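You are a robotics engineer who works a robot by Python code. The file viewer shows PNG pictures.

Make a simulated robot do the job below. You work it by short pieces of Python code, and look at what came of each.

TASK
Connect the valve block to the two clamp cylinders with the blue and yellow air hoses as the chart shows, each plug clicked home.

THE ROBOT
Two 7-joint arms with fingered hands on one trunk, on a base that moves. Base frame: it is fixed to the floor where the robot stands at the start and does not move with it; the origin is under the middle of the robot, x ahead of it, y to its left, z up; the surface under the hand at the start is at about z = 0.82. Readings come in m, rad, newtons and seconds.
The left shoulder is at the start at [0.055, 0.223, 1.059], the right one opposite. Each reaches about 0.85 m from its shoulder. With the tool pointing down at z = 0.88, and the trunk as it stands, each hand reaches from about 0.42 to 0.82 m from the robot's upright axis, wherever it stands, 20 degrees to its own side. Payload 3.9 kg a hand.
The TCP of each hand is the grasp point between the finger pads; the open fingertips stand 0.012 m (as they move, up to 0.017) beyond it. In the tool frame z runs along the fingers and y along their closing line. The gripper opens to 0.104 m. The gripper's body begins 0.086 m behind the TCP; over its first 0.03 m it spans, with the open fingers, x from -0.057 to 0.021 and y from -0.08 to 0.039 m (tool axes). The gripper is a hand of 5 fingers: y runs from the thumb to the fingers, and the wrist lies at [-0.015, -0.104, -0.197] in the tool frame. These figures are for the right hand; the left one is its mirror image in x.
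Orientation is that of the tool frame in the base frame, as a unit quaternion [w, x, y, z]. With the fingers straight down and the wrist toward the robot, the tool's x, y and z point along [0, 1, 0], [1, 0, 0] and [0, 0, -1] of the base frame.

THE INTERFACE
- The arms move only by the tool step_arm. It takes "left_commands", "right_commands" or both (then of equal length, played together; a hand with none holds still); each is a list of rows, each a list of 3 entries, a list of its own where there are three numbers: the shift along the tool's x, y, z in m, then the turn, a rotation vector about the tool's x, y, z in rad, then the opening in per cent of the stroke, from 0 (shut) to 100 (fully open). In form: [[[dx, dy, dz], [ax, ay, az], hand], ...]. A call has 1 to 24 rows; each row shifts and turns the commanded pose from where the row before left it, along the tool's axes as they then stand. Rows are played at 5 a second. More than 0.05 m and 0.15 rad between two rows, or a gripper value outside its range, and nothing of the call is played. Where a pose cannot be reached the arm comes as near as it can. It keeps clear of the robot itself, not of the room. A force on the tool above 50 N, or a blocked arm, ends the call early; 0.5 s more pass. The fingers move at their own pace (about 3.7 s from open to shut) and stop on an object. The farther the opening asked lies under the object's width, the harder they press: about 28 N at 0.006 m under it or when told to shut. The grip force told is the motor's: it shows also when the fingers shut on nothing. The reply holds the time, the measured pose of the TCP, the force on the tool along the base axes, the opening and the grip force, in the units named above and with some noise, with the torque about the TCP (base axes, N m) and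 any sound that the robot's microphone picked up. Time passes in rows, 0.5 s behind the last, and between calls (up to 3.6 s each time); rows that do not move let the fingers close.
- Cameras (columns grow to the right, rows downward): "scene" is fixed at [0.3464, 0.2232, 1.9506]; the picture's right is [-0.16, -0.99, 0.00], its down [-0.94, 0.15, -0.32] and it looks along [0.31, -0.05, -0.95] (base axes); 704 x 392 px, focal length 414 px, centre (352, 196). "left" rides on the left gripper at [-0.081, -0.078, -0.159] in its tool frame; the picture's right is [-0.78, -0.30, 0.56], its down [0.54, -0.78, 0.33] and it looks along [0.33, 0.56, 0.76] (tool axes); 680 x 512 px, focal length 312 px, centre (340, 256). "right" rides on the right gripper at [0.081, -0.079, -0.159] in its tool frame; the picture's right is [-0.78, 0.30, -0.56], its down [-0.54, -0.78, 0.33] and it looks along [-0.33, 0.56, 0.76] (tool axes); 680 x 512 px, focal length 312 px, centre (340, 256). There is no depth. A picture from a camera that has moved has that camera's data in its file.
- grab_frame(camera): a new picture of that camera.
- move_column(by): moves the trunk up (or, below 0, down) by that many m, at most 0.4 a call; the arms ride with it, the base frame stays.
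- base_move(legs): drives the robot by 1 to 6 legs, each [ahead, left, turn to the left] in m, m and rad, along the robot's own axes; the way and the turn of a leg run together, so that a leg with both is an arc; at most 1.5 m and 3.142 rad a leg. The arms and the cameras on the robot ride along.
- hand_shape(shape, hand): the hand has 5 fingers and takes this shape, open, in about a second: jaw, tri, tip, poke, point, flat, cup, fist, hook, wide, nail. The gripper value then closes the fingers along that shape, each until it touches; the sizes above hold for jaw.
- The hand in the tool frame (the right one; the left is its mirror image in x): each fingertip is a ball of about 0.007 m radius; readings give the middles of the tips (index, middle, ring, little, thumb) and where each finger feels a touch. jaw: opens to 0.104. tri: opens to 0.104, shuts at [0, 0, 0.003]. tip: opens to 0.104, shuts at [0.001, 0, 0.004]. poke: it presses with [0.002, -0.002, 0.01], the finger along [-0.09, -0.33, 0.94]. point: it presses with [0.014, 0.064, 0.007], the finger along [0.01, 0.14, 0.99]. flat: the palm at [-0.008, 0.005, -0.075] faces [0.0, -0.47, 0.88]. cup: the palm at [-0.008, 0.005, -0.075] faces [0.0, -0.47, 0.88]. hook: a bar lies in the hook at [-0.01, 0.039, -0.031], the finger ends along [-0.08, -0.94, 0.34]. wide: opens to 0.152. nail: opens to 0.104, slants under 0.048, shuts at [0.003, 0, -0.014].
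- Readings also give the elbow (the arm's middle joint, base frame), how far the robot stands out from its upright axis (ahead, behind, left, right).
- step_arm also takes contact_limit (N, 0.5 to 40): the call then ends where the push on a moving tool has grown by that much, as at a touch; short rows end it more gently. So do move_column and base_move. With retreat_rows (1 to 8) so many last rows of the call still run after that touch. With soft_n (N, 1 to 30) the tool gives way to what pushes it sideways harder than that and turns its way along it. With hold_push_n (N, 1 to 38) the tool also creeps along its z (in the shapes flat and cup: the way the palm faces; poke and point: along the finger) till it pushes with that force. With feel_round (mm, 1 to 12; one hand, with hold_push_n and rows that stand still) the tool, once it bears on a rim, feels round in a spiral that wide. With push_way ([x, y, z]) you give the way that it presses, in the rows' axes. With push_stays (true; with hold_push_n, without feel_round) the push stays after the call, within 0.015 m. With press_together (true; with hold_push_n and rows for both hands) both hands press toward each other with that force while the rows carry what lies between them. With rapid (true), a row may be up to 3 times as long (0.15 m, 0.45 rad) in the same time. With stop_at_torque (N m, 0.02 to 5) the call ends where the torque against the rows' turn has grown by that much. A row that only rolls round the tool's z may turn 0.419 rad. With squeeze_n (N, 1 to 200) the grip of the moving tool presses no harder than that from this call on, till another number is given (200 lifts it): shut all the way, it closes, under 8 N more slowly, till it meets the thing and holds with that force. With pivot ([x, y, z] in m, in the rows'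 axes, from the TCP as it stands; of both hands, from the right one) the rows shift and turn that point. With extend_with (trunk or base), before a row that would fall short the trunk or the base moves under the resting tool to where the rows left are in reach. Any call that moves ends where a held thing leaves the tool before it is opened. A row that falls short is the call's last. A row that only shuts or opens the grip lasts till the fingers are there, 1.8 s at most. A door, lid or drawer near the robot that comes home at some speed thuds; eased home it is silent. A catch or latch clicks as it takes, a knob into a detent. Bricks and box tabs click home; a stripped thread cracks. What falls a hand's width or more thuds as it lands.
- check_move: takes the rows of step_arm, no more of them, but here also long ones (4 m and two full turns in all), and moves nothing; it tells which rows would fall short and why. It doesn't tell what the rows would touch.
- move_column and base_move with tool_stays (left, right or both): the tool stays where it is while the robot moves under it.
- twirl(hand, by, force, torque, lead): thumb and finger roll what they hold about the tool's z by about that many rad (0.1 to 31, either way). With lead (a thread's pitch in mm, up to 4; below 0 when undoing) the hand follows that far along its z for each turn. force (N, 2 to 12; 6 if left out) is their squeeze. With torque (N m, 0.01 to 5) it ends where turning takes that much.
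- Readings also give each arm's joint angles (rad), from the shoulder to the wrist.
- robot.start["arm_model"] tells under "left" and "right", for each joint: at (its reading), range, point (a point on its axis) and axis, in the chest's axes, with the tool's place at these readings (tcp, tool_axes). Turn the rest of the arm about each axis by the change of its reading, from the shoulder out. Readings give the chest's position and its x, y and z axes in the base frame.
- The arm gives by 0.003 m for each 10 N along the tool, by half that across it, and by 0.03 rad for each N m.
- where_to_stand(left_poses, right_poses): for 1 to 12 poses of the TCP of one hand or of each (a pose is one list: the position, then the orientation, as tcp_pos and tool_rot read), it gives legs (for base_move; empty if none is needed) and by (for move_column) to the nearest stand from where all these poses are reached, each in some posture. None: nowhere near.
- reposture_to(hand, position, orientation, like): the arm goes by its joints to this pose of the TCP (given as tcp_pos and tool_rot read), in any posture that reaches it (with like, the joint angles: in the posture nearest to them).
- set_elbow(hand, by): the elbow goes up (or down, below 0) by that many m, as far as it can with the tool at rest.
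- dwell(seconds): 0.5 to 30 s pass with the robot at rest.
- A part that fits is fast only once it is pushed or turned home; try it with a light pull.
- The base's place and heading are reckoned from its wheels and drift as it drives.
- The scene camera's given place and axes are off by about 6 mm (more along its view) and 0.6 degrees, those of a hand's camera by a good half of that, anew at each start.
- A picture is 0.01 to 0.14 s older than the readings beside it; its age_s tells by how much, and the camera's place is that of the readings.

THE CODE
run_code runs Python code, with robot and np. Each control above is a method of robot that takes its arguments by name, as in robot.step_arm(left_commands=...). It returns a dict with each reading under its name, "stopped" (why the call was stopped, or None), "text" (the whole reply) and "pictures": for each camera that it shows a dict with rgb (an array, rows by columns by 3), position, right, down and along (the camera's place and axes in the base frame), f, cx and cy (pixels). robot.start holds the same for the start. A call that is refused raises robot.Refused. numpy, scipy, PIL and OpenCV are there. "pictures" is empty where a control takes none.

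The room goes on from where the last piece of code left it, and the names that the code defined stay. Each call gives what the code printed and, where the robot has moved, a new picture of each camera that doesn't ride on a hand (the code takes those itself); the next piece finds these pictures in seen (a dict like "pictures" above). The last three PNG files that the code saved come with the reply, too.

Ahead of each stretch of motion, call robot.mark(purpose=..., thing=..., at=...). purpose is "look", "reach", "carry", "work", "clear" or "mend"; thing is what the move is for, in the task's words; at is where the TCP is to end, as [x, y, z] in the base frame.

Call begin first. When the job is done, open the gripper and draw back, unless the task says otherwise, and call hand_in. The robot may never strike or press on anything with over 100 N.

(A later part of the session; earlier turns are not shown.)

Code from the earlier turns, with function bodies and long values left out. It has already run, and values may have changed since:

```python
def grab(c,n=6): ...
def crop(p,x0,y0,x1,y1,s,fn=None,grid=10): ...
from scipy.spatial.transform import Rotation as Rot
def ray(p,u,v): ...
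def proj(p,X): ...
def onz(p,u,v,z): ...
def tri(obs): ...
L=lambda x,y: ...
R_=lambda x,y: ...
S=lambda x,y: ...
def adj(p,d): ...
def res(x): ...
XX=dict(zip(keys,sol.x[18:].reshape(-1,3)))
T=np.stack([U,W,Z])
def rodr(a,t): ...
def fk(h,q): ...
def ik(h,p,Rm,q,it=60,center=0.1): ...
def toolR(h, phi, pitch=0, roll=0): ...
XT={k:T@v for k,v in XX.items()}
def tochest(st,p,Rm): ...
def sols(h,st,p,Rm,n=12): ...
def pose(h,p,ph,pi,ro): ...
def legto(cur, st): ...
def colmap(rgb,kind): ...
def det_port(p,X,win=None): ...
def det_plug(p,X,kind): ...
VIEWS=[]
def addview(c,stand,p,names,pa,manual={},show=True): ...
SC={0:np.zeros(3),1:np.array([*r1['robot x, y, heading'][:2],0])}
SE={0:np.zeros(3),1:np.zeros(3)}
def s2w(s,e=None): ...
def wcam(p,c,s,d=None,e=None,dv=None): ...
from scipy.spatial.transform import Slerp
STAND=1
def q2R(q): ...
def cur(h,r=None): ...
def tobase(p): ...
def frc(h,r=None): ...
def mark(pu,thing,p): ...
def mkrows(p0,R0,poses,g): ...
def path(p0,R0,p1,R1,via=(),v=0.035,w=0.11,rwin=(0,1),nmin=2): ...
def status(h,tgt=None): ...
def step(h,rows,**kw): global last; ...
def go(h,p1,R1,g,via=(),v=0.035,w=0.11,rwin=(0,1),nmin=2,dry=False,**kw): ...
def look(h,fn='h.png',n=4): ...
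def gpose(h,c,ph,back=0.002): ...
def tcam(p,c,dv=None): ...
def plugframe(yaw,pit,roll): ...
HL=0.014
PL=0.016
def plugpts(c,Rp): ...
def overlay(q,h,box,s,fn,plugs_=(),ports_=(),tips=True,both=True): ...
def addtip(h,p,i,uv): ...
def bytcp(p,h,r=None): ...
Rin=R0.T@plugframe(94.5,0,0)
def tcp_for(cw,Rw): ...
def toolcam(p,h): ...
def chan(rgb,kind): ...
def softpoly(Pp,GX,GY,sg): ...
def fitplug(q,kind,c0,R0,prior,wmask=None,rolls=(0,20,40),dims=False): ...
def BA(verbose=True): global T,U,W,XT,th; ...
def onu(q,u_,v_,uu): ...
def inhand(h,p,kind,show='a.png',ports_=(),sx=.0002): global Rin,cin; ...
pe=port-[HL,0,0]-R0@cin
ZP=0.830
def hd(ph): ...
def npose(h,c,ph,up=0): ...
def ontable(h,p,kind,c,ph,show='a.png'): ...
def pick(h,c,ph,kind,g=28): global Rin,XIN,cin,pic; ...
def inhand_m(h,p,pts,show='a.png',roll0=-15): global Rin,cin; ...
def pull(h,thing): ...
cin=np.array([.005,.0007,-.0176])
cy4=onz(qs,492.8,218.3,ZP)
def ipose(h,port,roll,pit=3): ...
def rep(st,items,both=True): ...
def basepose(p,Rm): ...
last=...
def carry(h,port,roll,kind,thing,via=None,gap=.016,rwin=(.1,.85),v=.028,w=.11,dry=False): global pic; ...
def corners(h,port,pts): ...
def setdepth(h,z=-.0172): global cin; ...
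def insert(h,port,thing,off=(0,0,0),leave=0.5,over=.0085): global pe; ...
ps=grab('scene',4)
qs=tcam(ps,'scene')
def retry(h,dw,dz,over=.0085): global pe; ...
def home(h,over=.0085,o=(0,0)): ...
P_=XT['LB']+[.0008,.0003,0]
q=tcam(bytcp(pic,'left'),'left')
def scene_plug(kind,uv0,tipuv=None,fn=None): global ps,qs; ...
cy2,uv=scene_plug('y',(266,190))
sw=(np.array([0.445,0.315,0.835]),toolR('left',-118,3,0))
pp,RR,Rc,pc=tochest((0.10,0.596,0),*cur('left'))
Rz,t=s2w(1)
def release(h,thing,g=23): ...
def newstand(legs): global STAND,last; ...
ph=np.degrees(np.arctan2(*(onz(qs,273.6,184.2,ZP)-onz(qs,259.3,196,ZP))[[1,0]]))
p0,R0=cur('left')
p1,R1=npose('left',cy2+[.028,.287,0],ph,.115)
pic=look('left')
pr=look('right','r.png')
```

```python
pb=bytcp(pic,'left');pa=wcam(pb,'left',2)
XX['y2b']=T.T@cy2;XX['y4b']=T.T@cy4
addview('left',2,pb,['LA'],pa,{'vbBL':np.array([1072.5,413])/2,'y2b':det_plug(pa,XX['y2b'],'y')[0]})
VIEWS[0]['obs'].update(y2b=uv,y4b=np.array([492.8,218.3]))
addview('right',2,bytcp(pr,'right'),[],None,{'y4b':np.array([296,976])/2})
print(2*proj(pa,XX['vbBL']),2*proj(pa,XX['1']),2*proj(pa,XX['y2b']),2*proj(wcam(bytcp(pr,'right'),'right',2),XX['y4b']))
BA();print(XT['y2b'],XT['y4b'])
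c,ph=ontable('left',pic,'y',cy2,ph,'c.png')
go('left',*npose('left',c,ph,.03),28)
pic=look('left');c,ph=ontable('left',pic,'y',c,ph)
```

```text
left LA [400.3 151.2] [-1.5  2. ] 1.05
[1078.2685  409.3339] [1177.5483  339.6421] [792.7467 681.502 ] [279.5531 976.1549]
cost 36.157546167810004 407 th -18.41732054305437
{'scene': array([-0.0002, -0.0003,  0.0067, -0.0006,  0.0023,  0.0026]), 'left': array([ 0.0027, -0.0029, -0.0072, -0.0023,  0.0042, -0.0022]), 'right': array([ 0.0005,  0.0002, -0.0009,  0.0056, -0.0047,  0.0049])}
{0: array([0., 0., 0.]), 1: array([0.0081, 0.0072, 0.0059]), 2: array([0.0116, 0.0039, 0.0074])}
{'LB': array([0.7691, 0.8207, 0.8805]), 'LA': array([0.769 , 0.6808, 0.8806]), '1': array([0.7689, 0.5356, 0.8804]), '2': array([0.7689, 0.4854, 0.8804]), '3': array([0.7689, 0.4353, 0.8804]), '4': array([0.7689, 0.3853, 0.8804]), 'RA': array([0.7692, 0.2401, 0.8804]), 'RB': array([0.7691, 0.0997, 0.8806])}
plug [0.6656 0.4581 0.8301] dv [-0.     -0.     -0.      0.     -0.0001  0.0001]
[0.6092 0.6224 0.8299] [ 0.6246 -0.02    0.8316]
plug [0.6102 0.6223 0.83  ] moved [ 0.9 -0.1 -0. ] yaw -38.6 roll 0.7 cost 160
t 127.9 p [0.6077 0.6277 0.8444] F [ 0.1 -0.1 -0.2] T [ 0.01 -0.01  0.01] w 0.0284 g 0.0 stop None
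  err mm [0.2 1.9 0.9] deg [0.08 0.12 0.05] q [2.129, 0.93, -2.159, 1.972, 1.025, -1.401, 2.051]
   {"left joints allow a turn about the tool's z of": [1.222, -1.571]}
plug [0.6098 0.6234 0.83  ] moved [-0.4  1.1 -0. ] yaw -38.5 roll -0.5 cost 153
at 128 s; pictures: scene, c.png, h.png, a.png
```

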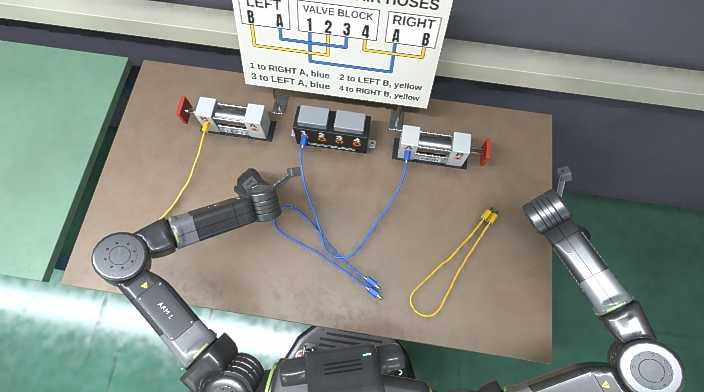

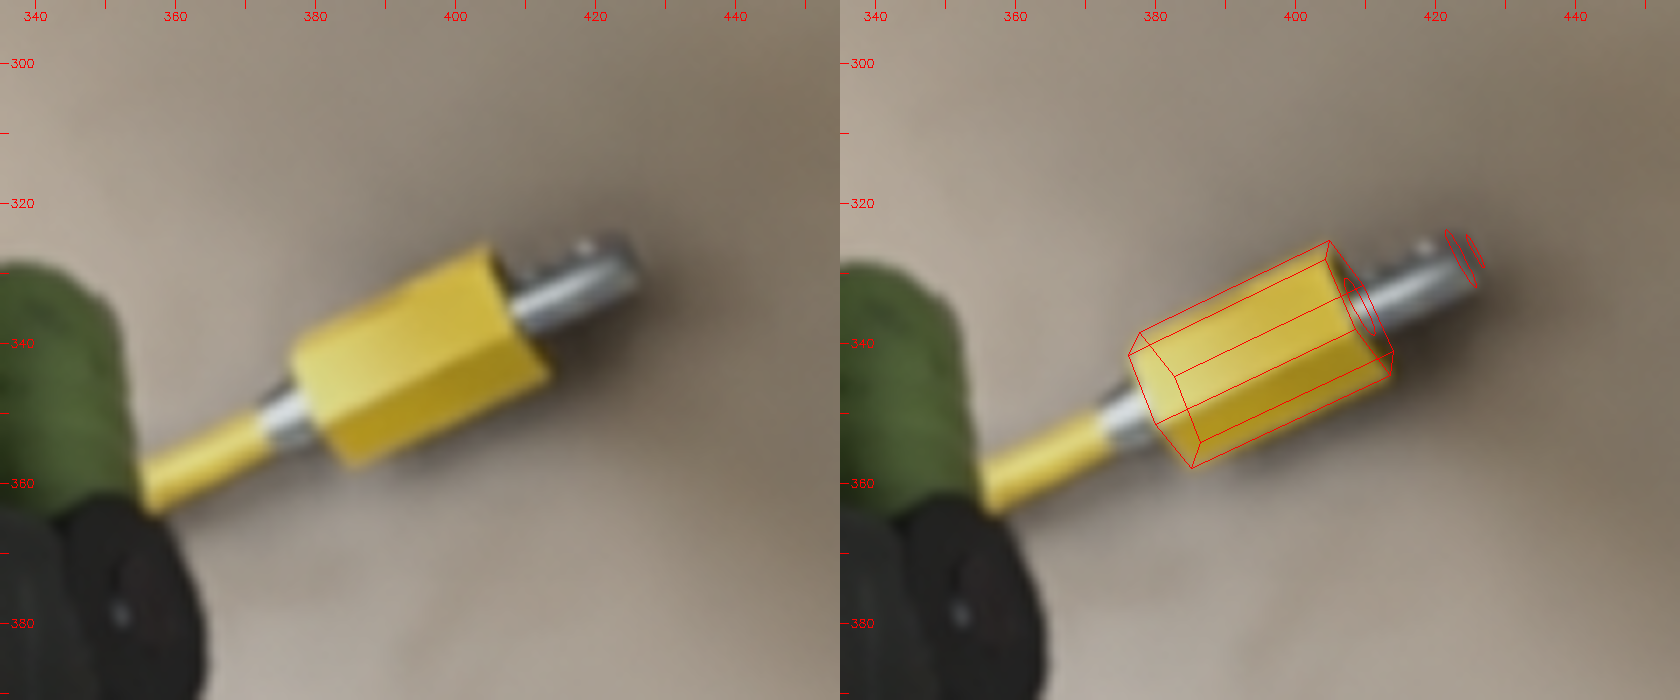

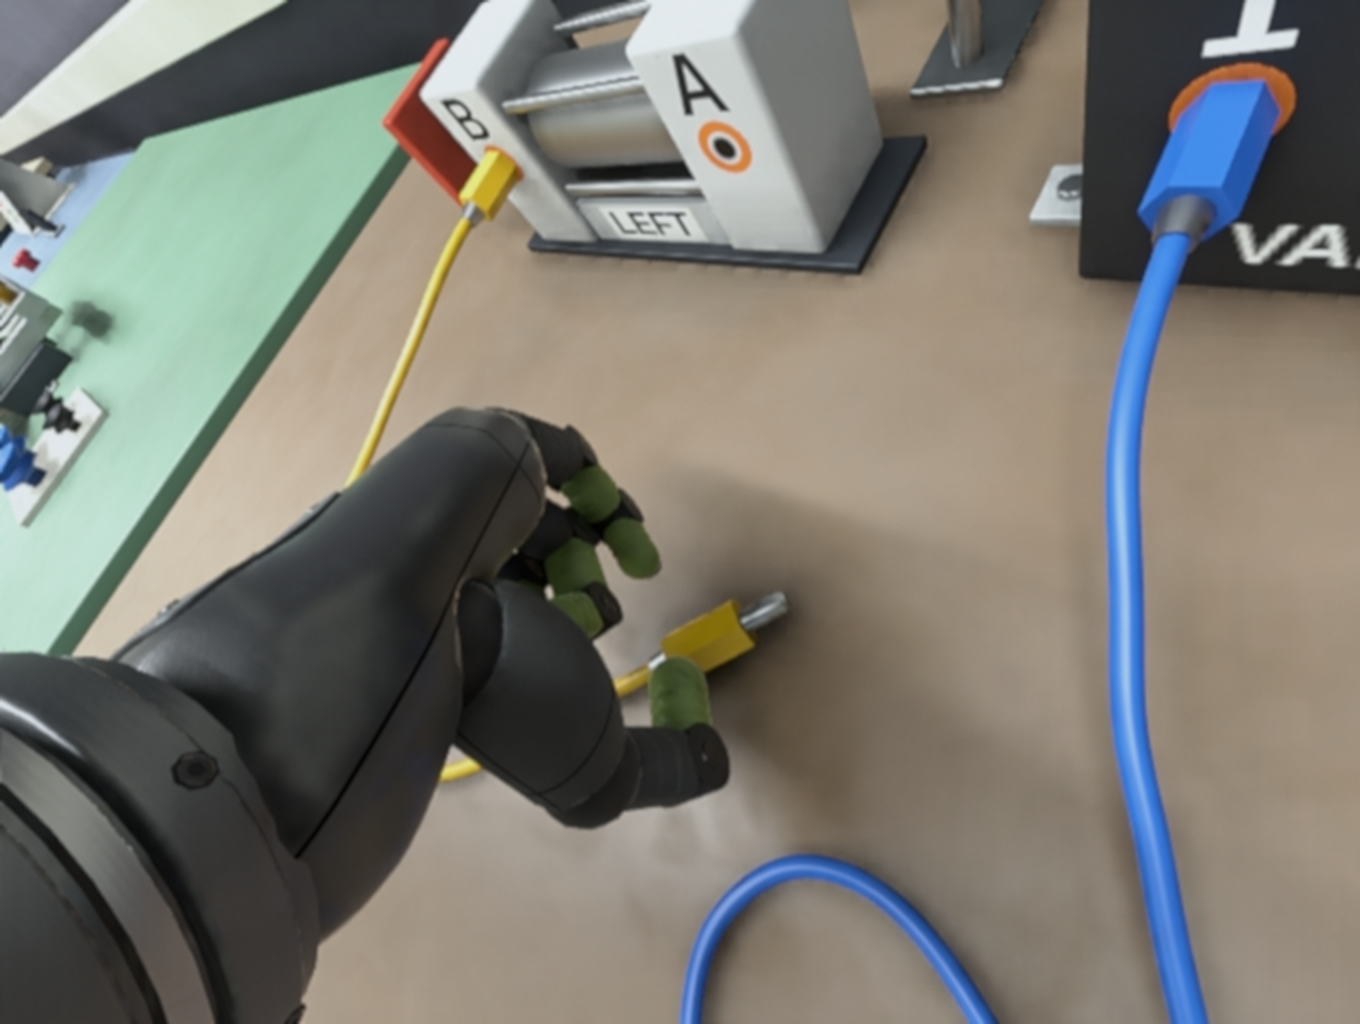

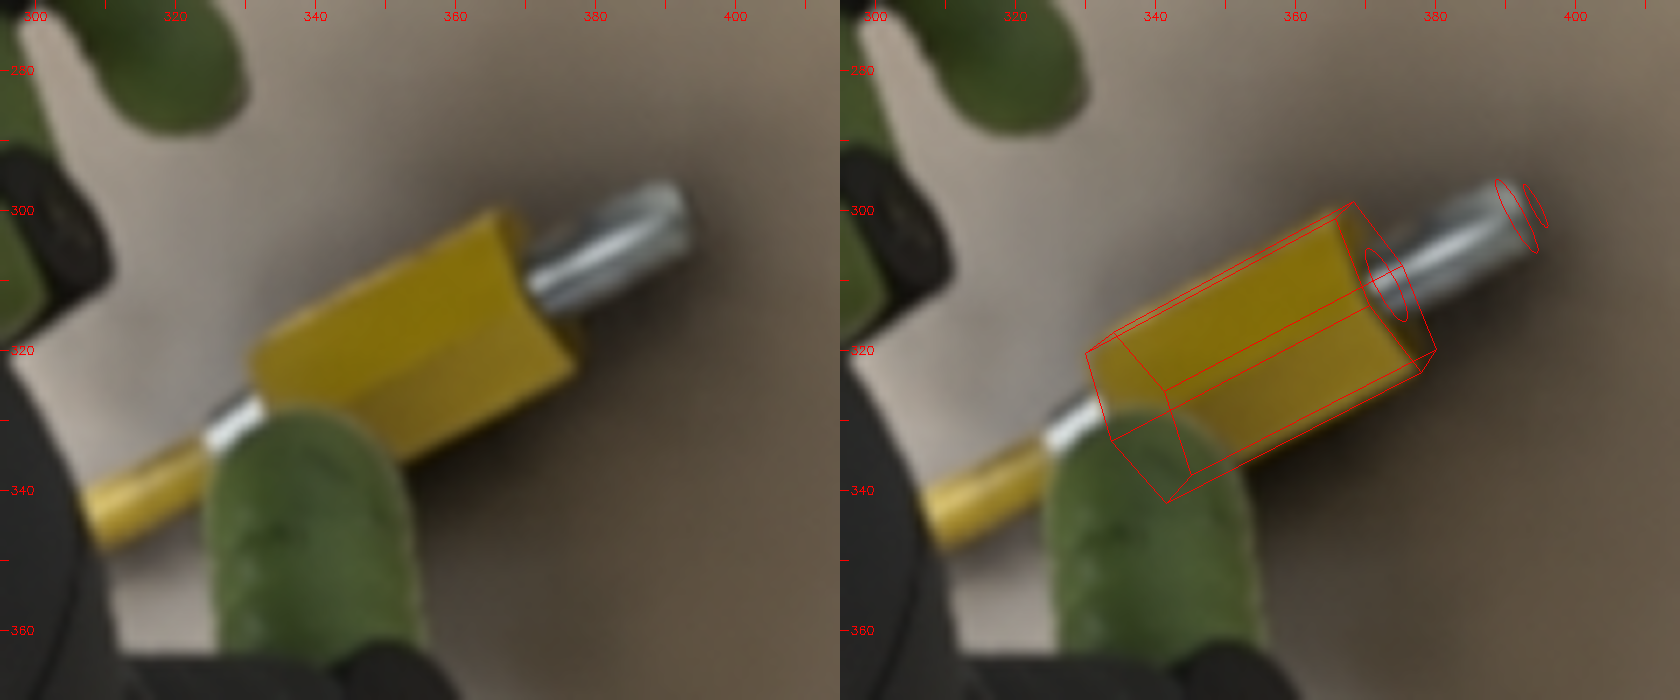

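```python
pb=bytcp(pic,'left');addview('left',2,pb,['LA'],wcam(pb,'left',2),{'vbBL':np.array([1079,276])/2,'y2b':proj(tcam(pb,'left'),c)})
c=c+[0,-.0004,0]
mark('reach','second plug of the yellow air hose from LEFT B',npose('left',c,ph)[0])
pick('left',c,ph,'y')
BA()
if .0115<last['left_width']<.015 and abs(cin[2]+.0165)<.002:
    p0,_=cur('left')
    carry('left','2',5,'y','yellow air hose plug to valve port 2',via=[p0+[.01,-.01,.10],[.665,.49,.91]],v=.025)
    crop(pic,285,262,395,342,14,'b.png')
```

```text
left LA [362.4  74. ] [-2.6 -0.5] 1.08
t 129.2 p [0.606  0.6261 0.8162] F [ 0.4 -0.3  0.4] T [-0.04 -0.    0.01] w 0.0284 g 0.0 stop None
  err mm [-1.1 -0.4 -0.3] deg [ 0.08  0.12 -0.08] q [2.063, 0.922, -2.169, 1.965, 0.965, -1.374, 2.096]
   {"left joints allow a turn about the tool's z of": [1.222, -1.396]}
t 130.4 p [0.6081 0.6254 0.8123] F [-0.6  1.5  5.3] T [-0.04  0.07 -0.05] w 0.0284 g 0.0 stop None
   {'left_mean force': [0.2, 0.78, 2.17], 'left_touch': [None, [0.0104, 0.0037, -0.0238], None, None, [0.0019, -0.0247, -0.0079]], 'right_mean force': [0.09, 0.17, -0.42], "left joints allow a turn about the tool's z of": [1.222, -1.396]}
t 132.0 p [0.608 0.625 0.812] F [-1.1  0.6  2.3] T [-0.02  0.    0.02] w 0.0127 g 4.7 stop None
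  err mm [ 0.8 -1.4 -1.5] deg [-0.03  0.13 -0.24] q [2.051, 0.916, -2.168, 1.958, 0.958, -1.368, 2.101]
   {'left_touch': [[-0.0039, 0.0094, -0.0135], None, None, None, [-0.0032, -0.0096, -0.0135]], "left joints allow a turn about the tool's z of": [1.222, -1.396]}
[[-0.0041  0.0134 -0.0134]
 [-0.0036 -0.0146 -0.0142]]
expected [-0.0045 -0.0002 -0.0176]
cin [-0.0048 -0.0007 -0.016 ] yaw,pitch,roll in hand [-0.9 -5.1  5.8] cost 106
  centre [0.6098 0.6223 0.8284] tip [0.6329 0.6032 0.8288] yaw,pitch [-39.6   0.8]
cost 37.716011123143105 419 th -18.412306802947974
{'scene': array([-0.0002, -0.0003,  0.0066, -0.0006,  0.0024,  0.0025]), 'left': array([ 0.0028, -0.0029, -0.0072, -0.0021,  0.0038, -0.0021]), 'right': array([ 0.0005,  0.0002, -0.0009,  0.0057, -0.0046,  0.0049])}
{0: array([0., 0., 0.]), 1: array([0.0081, 0.0071, 0.0061]), 2: array([0.0113, 0.0004, 0.0103])}
{'LB': array([0.7692, 0.8205, 0.8806]), 'LA': array([0.7691, 0.6806, 0.8806]), '1': array([0.769 , 0.5354, 0.8804]), '2': array([0.769 , 0.4853, 0.8804]), '3': array([0.769 , 0.4352, 0.8805]), '4': array([0.769 , 0.3852, 0.8805]), 'RA': array([0.7692, 0.24  , 0.8805]), 'RB': array([0.7692, 0.0996, 0.8807])}
plug [0.6657 0.458  0.8301] dv [ 0.0005  0.0002 -0.0002 -0.0003  0.001   0.0009]
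14 every row is in reach
t 135.8 p [0.7184 0.4844 0.8634] F [-0.2 -0.1 -0.6] T [ 0.02 -0.02 -0.03] w 0.0089 g 13.9 stop None
  err mm [-0.8  0.7  0.7] deg [-0.09 -0.14  0.17] q [1.922, 0.208, -1.957, 0.997, 1.471, -1.726, 2.316]
   {'left_touch': [[-0.0045, 0.0074, -0.0142], None, None, None, [-0.0033, -0.0101, -0.0139]], "left joints allow a turn about the tool's z of": [3.491, -0.524]}
cin [-0.005  -0.0007 -0.0161] yaw,pitch,roll in hand [-1.1 -3.1 17.1] cost 66
  centre [0.7224 0.4853 0.8798] tip [0.7524 0.4848 0.8801] yaw,pitch [-0.9  0.6]
port [0.769  0.4853 0.8804]
at 136 s; pictures: scene, h.png, a.png, b.png
```

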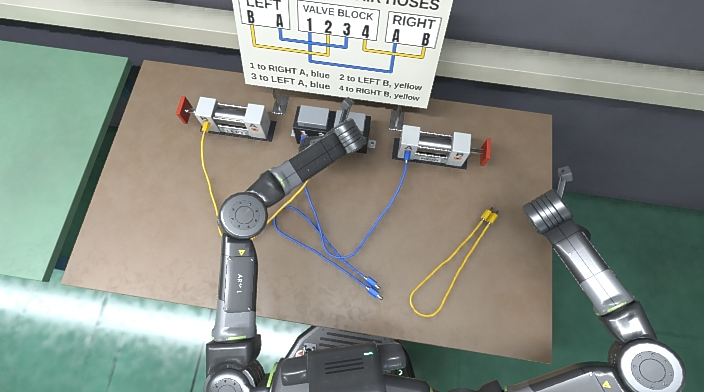

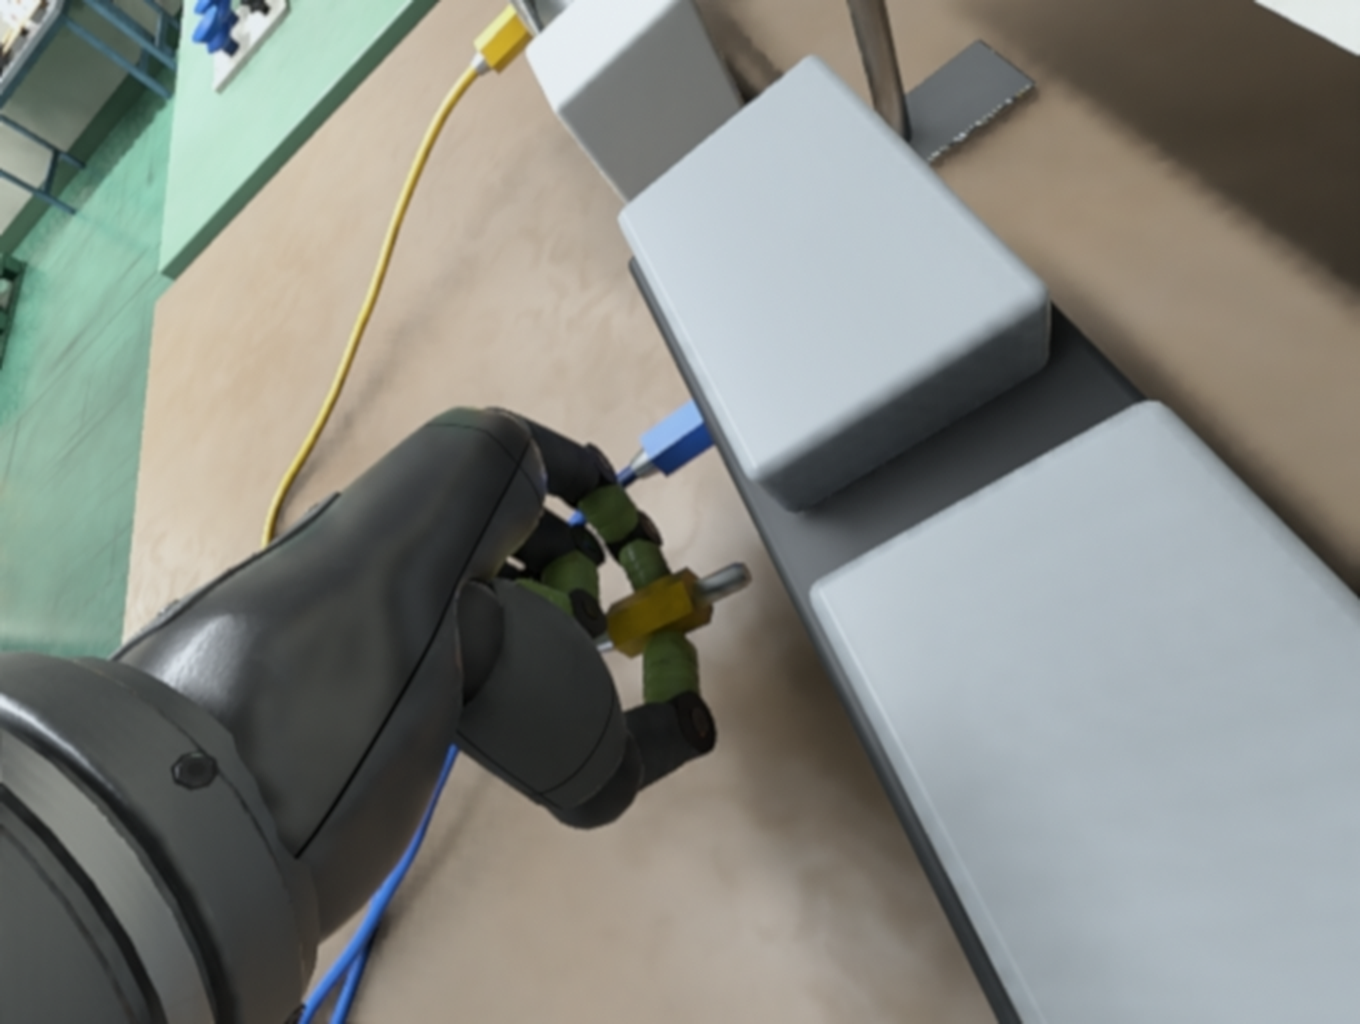

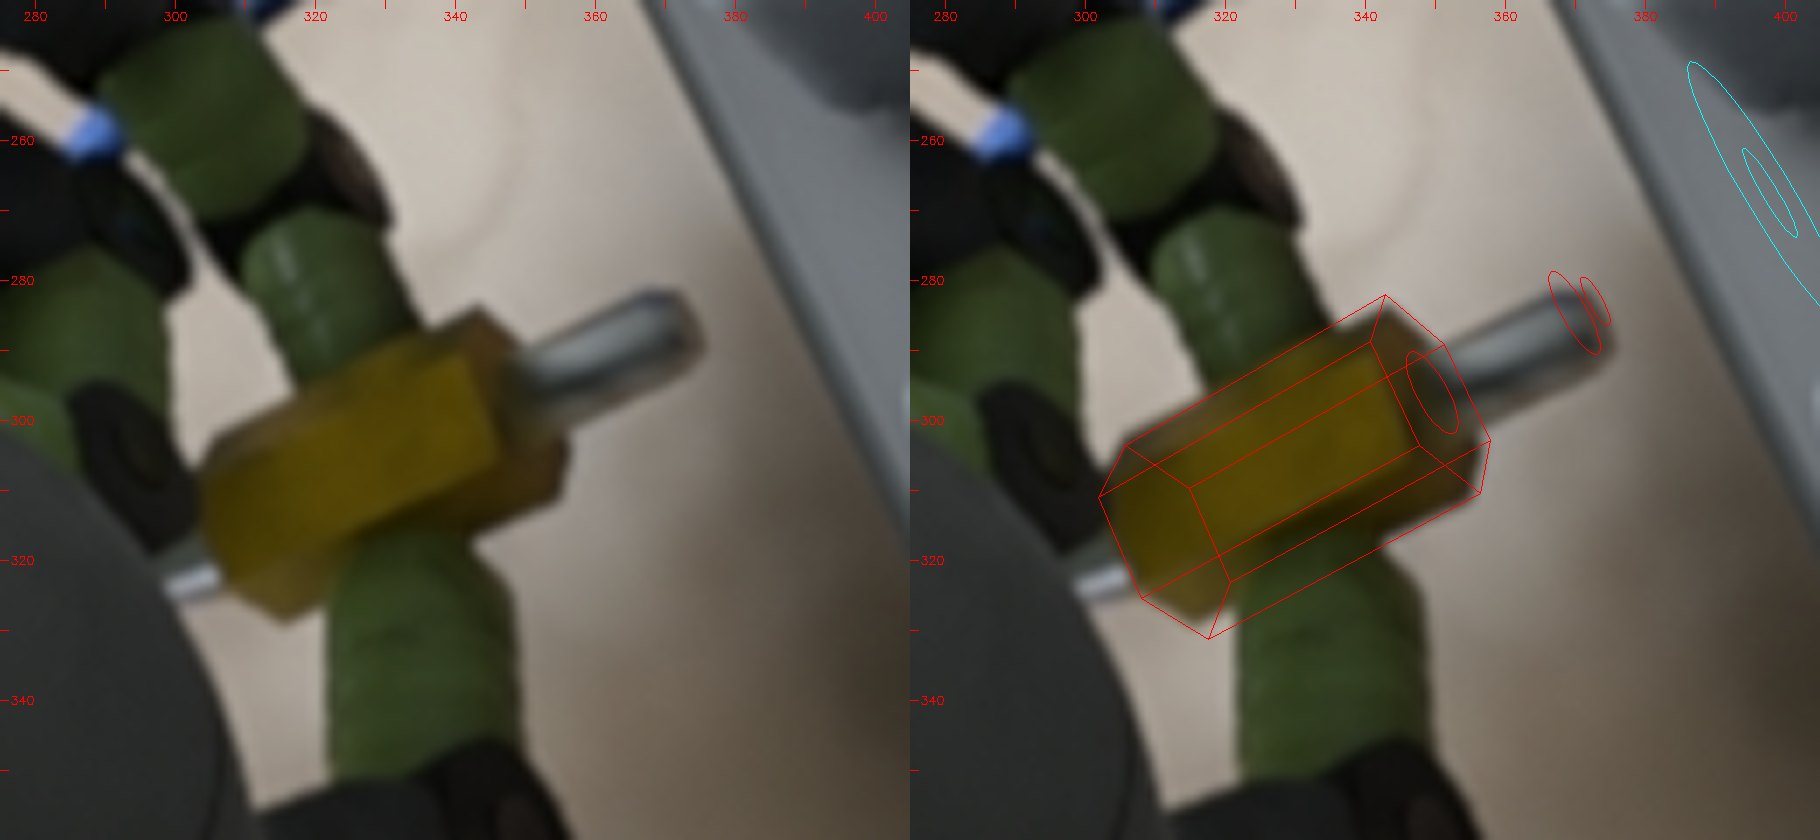

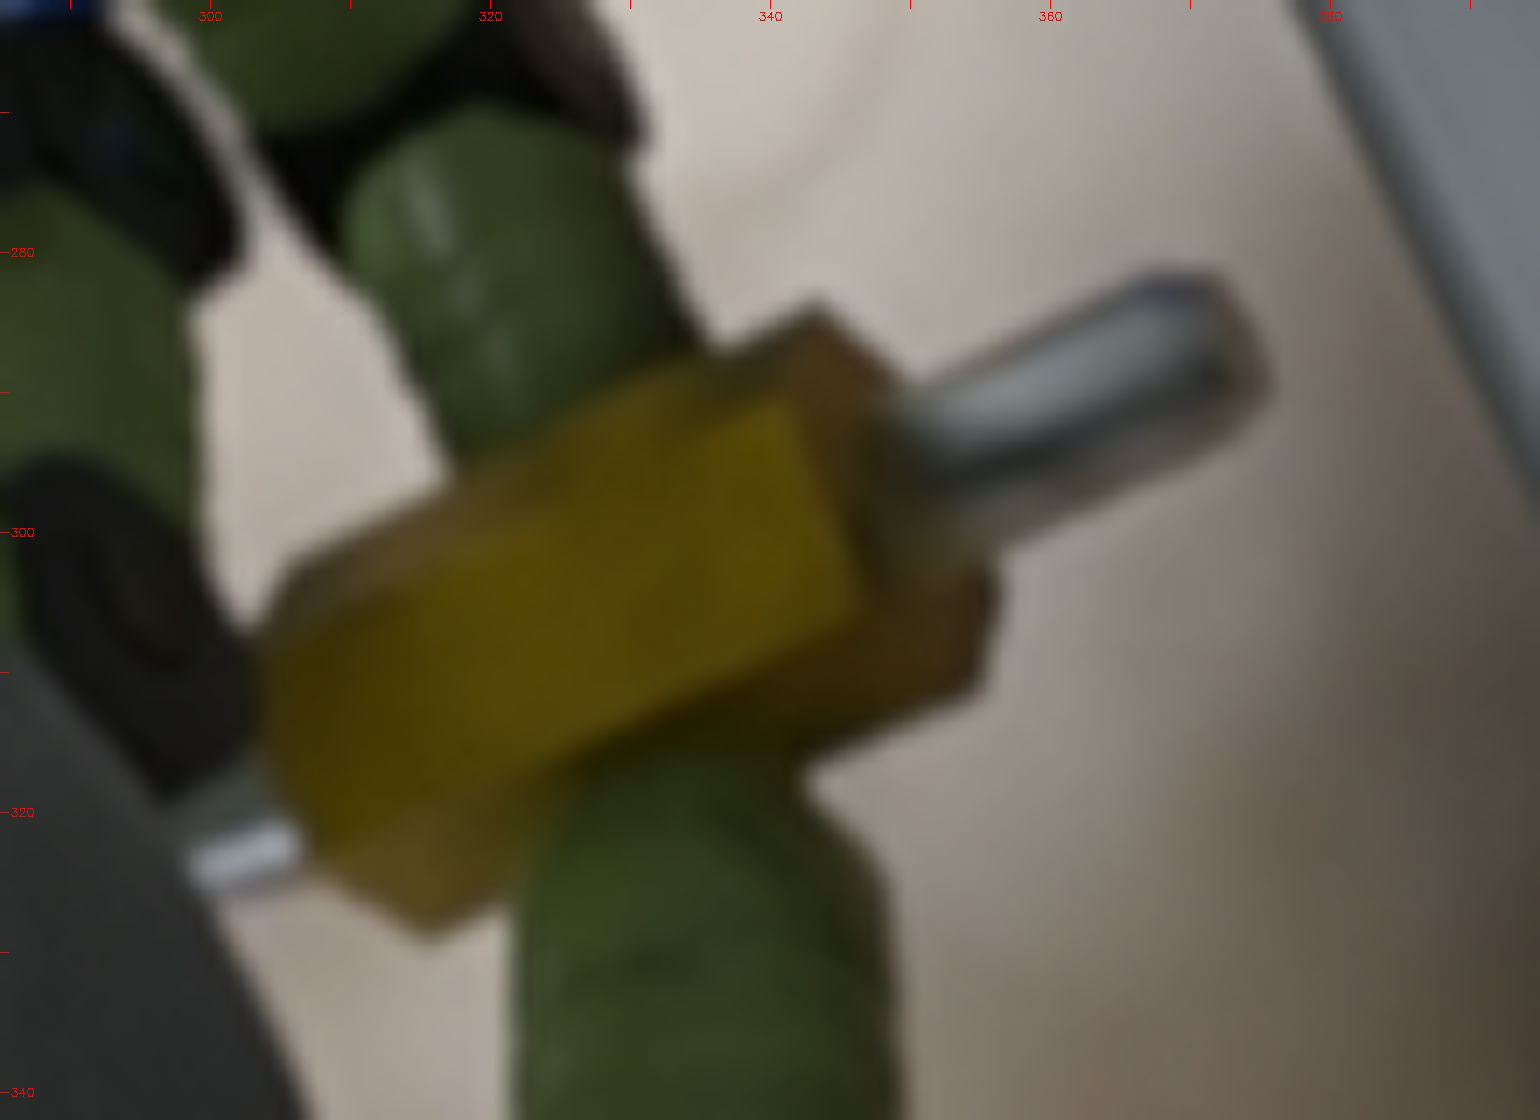

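```python
def X14(d,x0=285,y0=262): return {k:(x0+v[0]/14,y0+v[1]/14) for k,v in d.items()}
inhand_m('left',pic,X14(dict(A=(815,296),B=(790,400),C=(866,612),D=(985,697),E=(1005,585),a=(290,562),b=(252,660),c=(312,868),d=(430,950),tip=(1238,338))))
corners('left','2',[(617,215,.071),(753,484,.071),(809,587,.071),(627,262,.043),(646,462,0),(703,421,0)])
overlay(tcam(bytcp(pic,'left'),'left'),'left',(300,180,380,250),9,'b.png',[(XT['1']+[-.0155,0,0],plugframe(0,0,8))],tips=False)
```

```text
cin [-0.0043  0.0001 -0.0153] ypr [-5.  -3.5 18.2] sd [0.3 0.3 0.6 0.5 0.8 1. ] cost 10.3
  centre [0.7218 0.4859 0.8789] tip [0.7517 0.4834 0.8792] yaw,pitch [-4.8  0.6]
[array([ 9. , 56.9, 71. ]), array([  9.3, -18.2,  71. ]), array([  9.9, -37.7,  71. ]), array([ 0.2, 77.5, 43. ]), array([-32.6,  48.4,   0. ]), array([-9.6, 49.4,  0. ])]
[array([ 8.1, 59.1, 71. ]), array([  8.3, -17.2,  71. ]), array([  8.9, -37. ,  71. ]), array([-0.7, 79.5, 43. ]), array([-33.7,  49.8,   0. ]), array([-10.5,  50.7,   0. ])]
at 136 s; pictures: a.png, b.png
```

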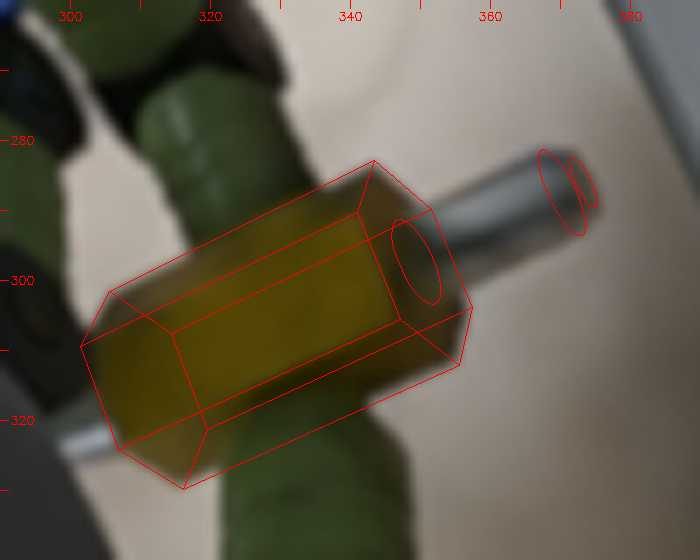

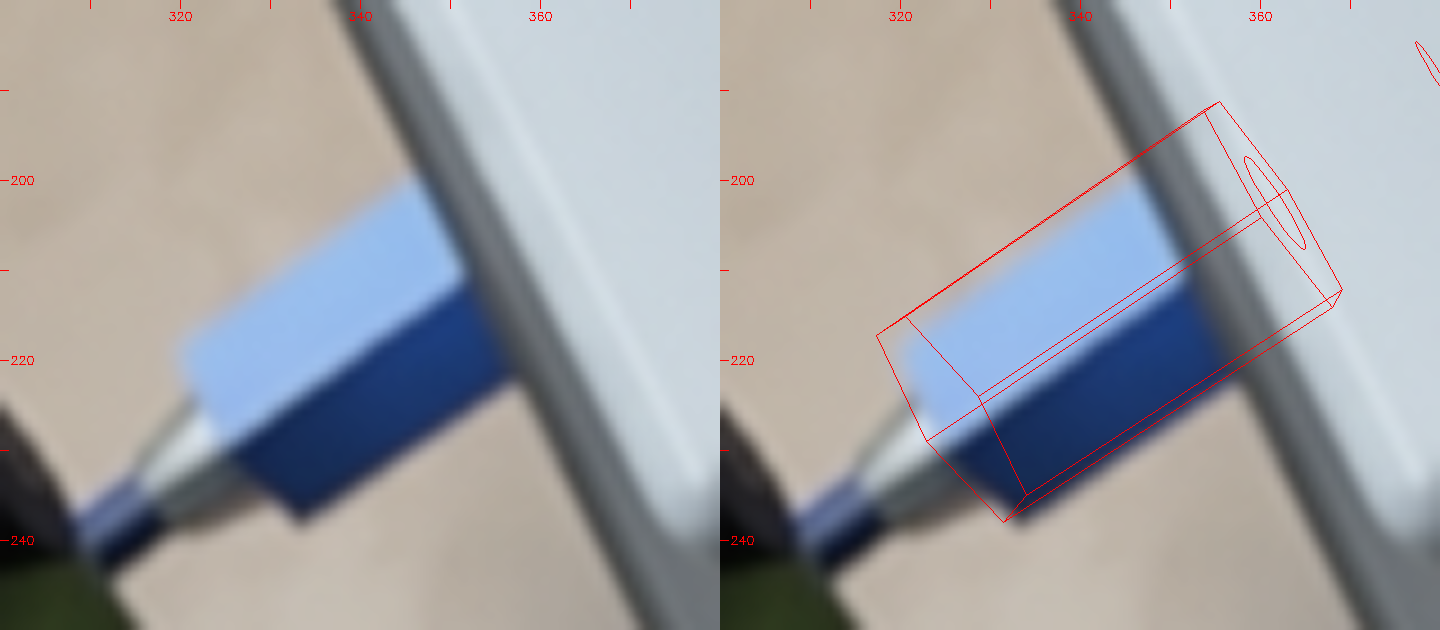

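```python
def home(h,over=.0085,o=(0,0),aim=(.0017,.0014)):
    p0,R0=cur(h);f=frc(h)[0];d=pe[0]+over-p0[0]+min(0,f[0])*.0003;n=int(np.ceil(d/.002))
    a=-R0[:,1]*aim[0]-R0[:,2]*aim[1];a[0]=0
    step(h,mkrows(p0,R0,[(p0+[d*i/n,o[0]*min(1,i/2),o[1]*min(1,i/2)]+a*min(1,1.2*i/n),R0) for i in range(1,n+1)],0),contact_limit=22,squeeze_n=24);status(h,(pe,R0))
    return 'heard' in last
def insert(h,port,thing,off=(0,0,0),leave=0.5,over=.0085):
    global pe
    P_=XT[port]+off;p0,R0=cur(h);ax=R0@Rin[:,0];tg=plugframe(0,leave,0)[:,0]
    R1=Rot.from_rotvec(np.cross(ax,tg)).as_matrix()@R0;c0=p0+R0@cin
    pe=P_-[.0158,0,0]-R1@cin;mark('work',thing,pe)
    sl=Slerp([0,1],Rot.from_matrix([R0,R1]));ca=P_-[HL+PL+.004,0,0];poses=[]
    for a,b in [(.25,.5),(.65,.9),(1,1)]:
        Rm=sl(b).as_matrix();poses.append((c0+(ca-c0)*[a,b,b]-Rm@cin,Rm))
    poses+=[(P_-[HL+PL-d_,0,0]-R1@cin,R1) for d_ in (-.0015,.001,.003,.005)]
    step(h,mkrows(p0,R0,poses,0),contact_limit=5.5);status(h,poses[-1])
    dep=(cur(h)[0]-pe)[0]+.0142;print('depth',dep);f=frc(h)[0]
    if last['stopped'] or f[0]<-5 or dep<.003: return False
    return home(h,over,f[1:]*.0003)
def pull(h,thing):
    mark('work','light pull on the '+thing,pe);p0,R0=cur(h);f=frc(h)[0];d=(6-f[0])/1950
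    step(h,mkrows(p0,R0,[(p0+np.array([-d,f[1]*.0004,f[2]*.0004])*a,R0) for a in (.3,.6,.85,1)],0));status(h,(pe,R0))
    return frc(h)[0][0]>4
setdepth('left',-.0186)
if insert('left','2','yellow air hose plug into valve port 2',(.0005,-.001,0)): print(pull('left','yellow plug in valve port 2'))
pic=look('left')
```

```text
cin [-0.0061 -0.0017 -0.0186]
t 138.0 p [0.736  0.4844 0.8619] F [-2.3  0.9  0.8] T [ 0.01 -0.06  0.02] w 0.0088 g 13.8 stop stopped in row 7 (left hand): the force on the tool changed by as much as was asked; the commanded pose now lies on the row's line, as far along as the tool got
  err mm [-3.5  0.5  0.5] deg [ 0.14  0.04 -0.34] q [1.878, 0.119, -1.948, 0.785, 1.471, -1.749, 2.276]
   {'left_touch': [[-0.0033, 0.0061, -0.014], None, None, None, [-0.0036, -0.009, -0.014]], "left joints allow a turn about the tool's z of": [3.316, -0.175], 'stopped in row 7 (left hand)': "the force on the tool changed by as much as was asked; the commanded pose now lies on the row's line, as far along as the tool got"}
depth 0.0014853187955363827
at 138 s; pictures: scene, h.png
```

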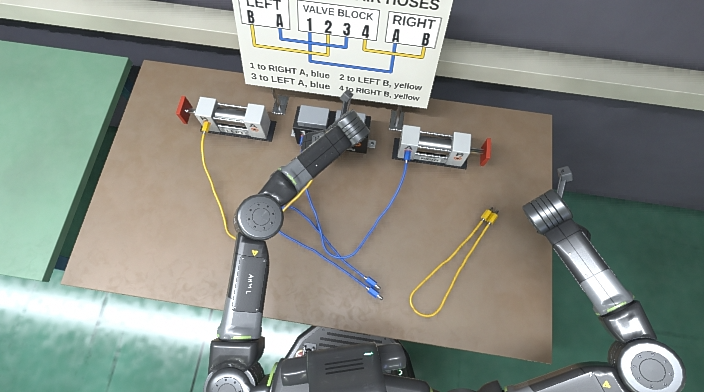

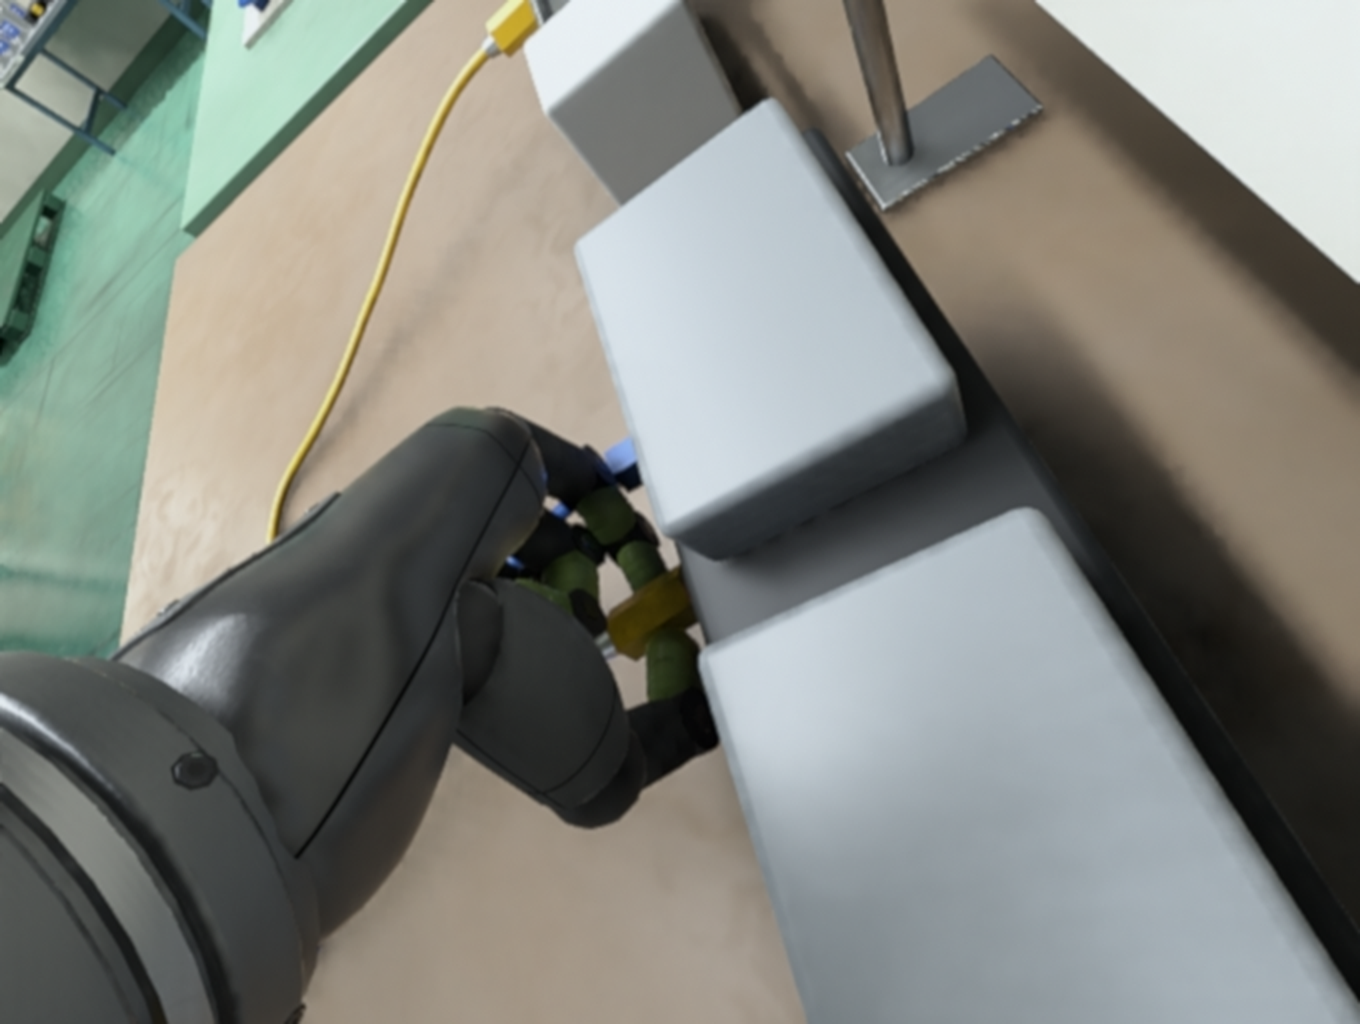

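```python
p0,R0=cur('left');q=tcam(bytcp(pic,'left'),'left');q['rgb']=(255*(q['rgb']/255.)**.6).astype(np.uint8)
cold=np.array([-0.0043,0.0001,-0.0153])
overlay(q,'left',(290,270,365,345),12,'a.png',[(p0+R0@cold,R0@Rin@plugframe(0,0,18.2))],tips=False)
corners('left','2',[(574,246,.067),(667,539,.067),(698,652,.067),(771,96,.067)])
overlay(q,'left',(280,200,340,260),10,'b.png',[(XT['1']+[-.0155,0,0],plugframe(0,0,8))],tips=False)
```

```text
[array([ 9. , 64.9, 67. ]), array([  9.9, -14.3,  67. ]), array([  9.3, -34.7,  67. ]), array([61.2, 65.6, 67. ])]
[array([ 8.8, 62.9, 67. ]), array([ 10. , -15.9,  67. ]), array([  9.5, -36.2,  67. ]), array([60.7, 63.8, 67. ])]
at 138 s; pictures: a.png, b.png
```

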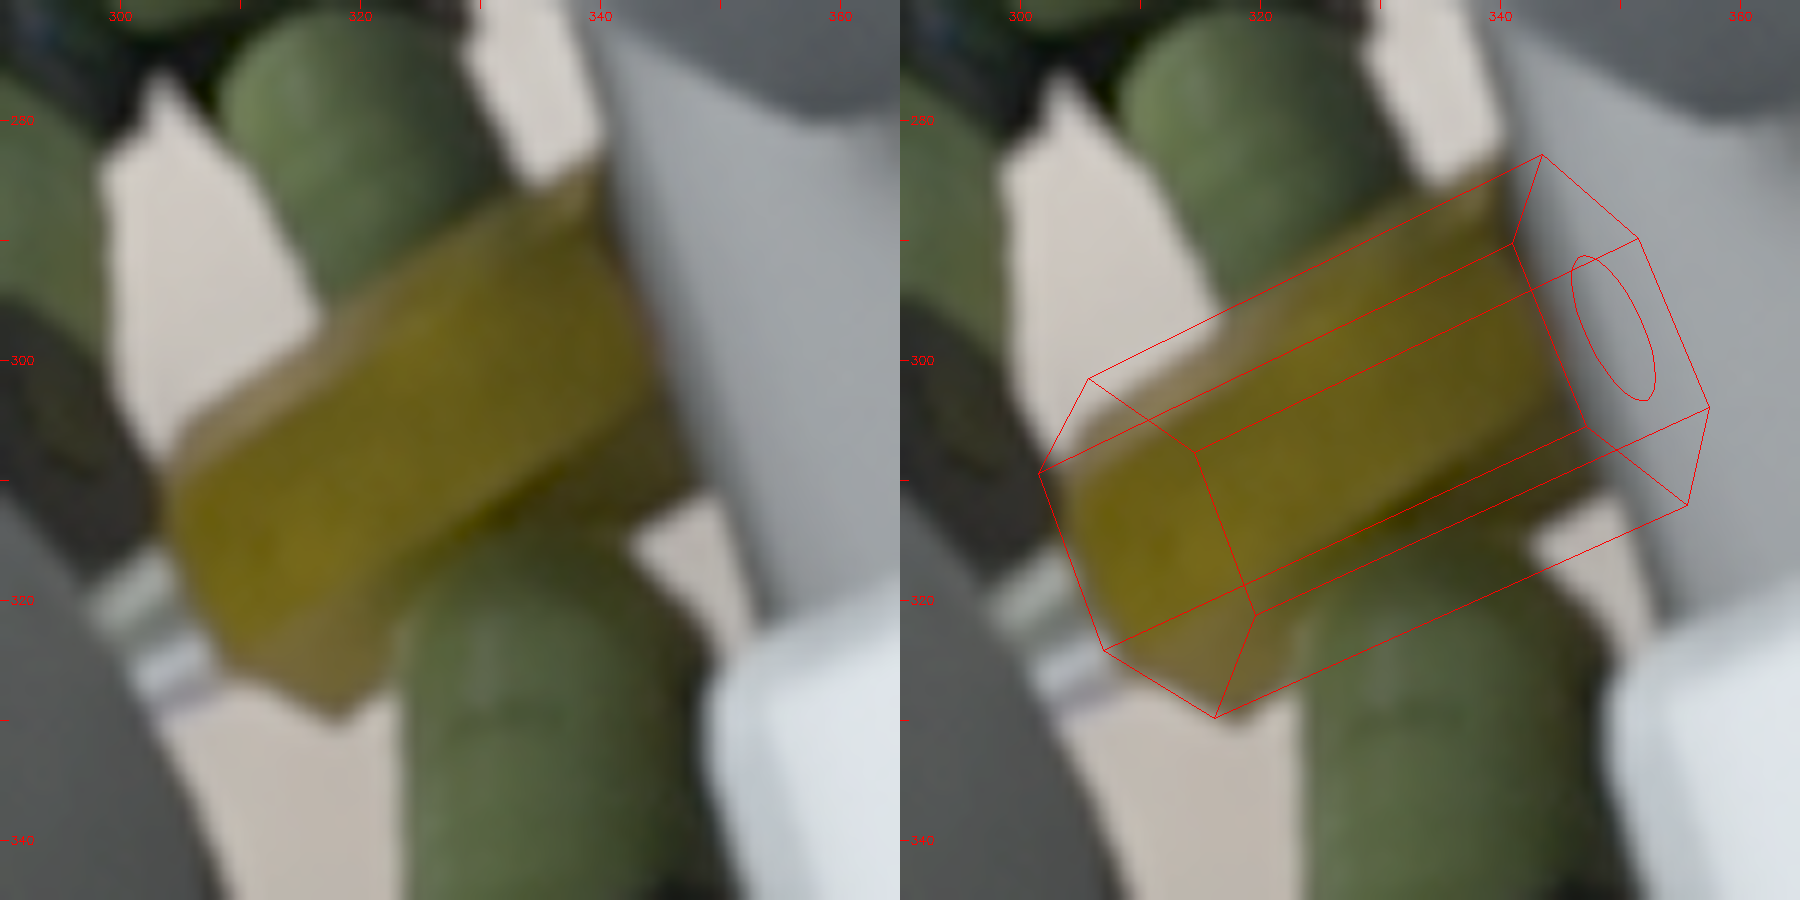

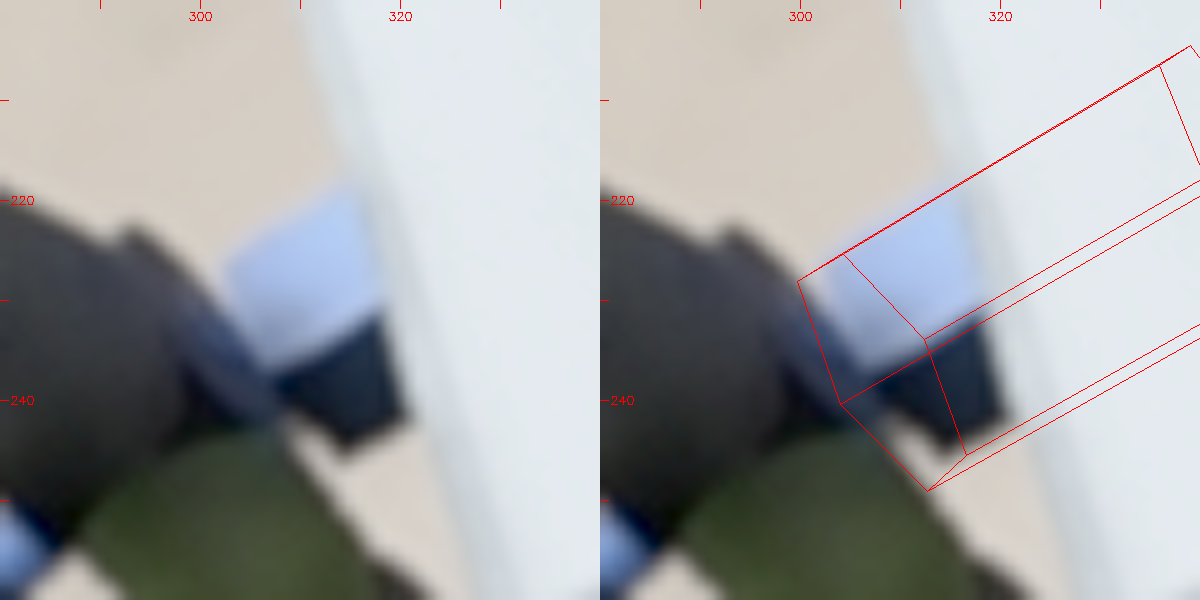

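```python
def follow(h,dw,dz,over=.0085):
    global pe
    p0,R0=cur(h);o=np.array([0,dw,dz]);pe=np.array([pe[0],p0[1],p0[2]])+o;d=pe[0]-.0142+.0055-p0[0]
    poses=[(p0+o*a+[d*b,0,0],R0) for a,b in ((.6,0),(1,.2),(1,.6),(1,1))]
    step(h,mkrows(p0,R0,poses,0),contact_limit=5.5);status(h,poses[-1])
    dep=(cur(h)[0]-pe)[0]+.0142;print('depth',dep);f=frc(h)[0]
    if last['stopped'] or f[0]<-5.5 or dep<.0035: return False
    return home(h,over,f[1:]*.0003)
if follow('left',.002,.0011): print(pull('left','yellow plug in valve port 2'))
pic=grab('left',4);p0,R0=cur('left');q=tcam(bytcp(pic,'left'),'left');q['rgb']=(255*(q['rgb']/255.)**.6).astype(np.uint8)
overlay(q,'left',(280,270,365,345),10,'a.png',[(p0+R0@cold,R0@Rin@plugframe(0,0,18.2))],tips=False)
```

```text
t 139.7 p [0.7371 0.4858 0.8634] F [-4.4 -0.9  0.2] T [ 0.03 -0.06  0.07] w 0.0093 g 13.7 stop stopped in row 4 (left hand): the force on the tool changed by as much as was asked; the commanded pose now lies on the row's line, as far along as the tool got
  err mm [-2.9 -0.6  0.4] deg [ 0.24 -0.06  0.24] q [1.878, 0.12, -1.946, 0.782, 1.468, -1.751, 2.271]
   {'left_touch': [[-0.0042, 0.0063, -0.0138], None, None, None, [-0.0032, -0.009, -0.0139]], "left joints allow a turn about the tool's z of": [3.316, -0.175], 'stopped in row 4 (left hand)': "the force on the tool changed by as much as was asked; the commanded pose now lies on the row's line, as far along as the tool got"}
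depth 0.002578013850481963
at 140 s; pictures: scene, a.png
```

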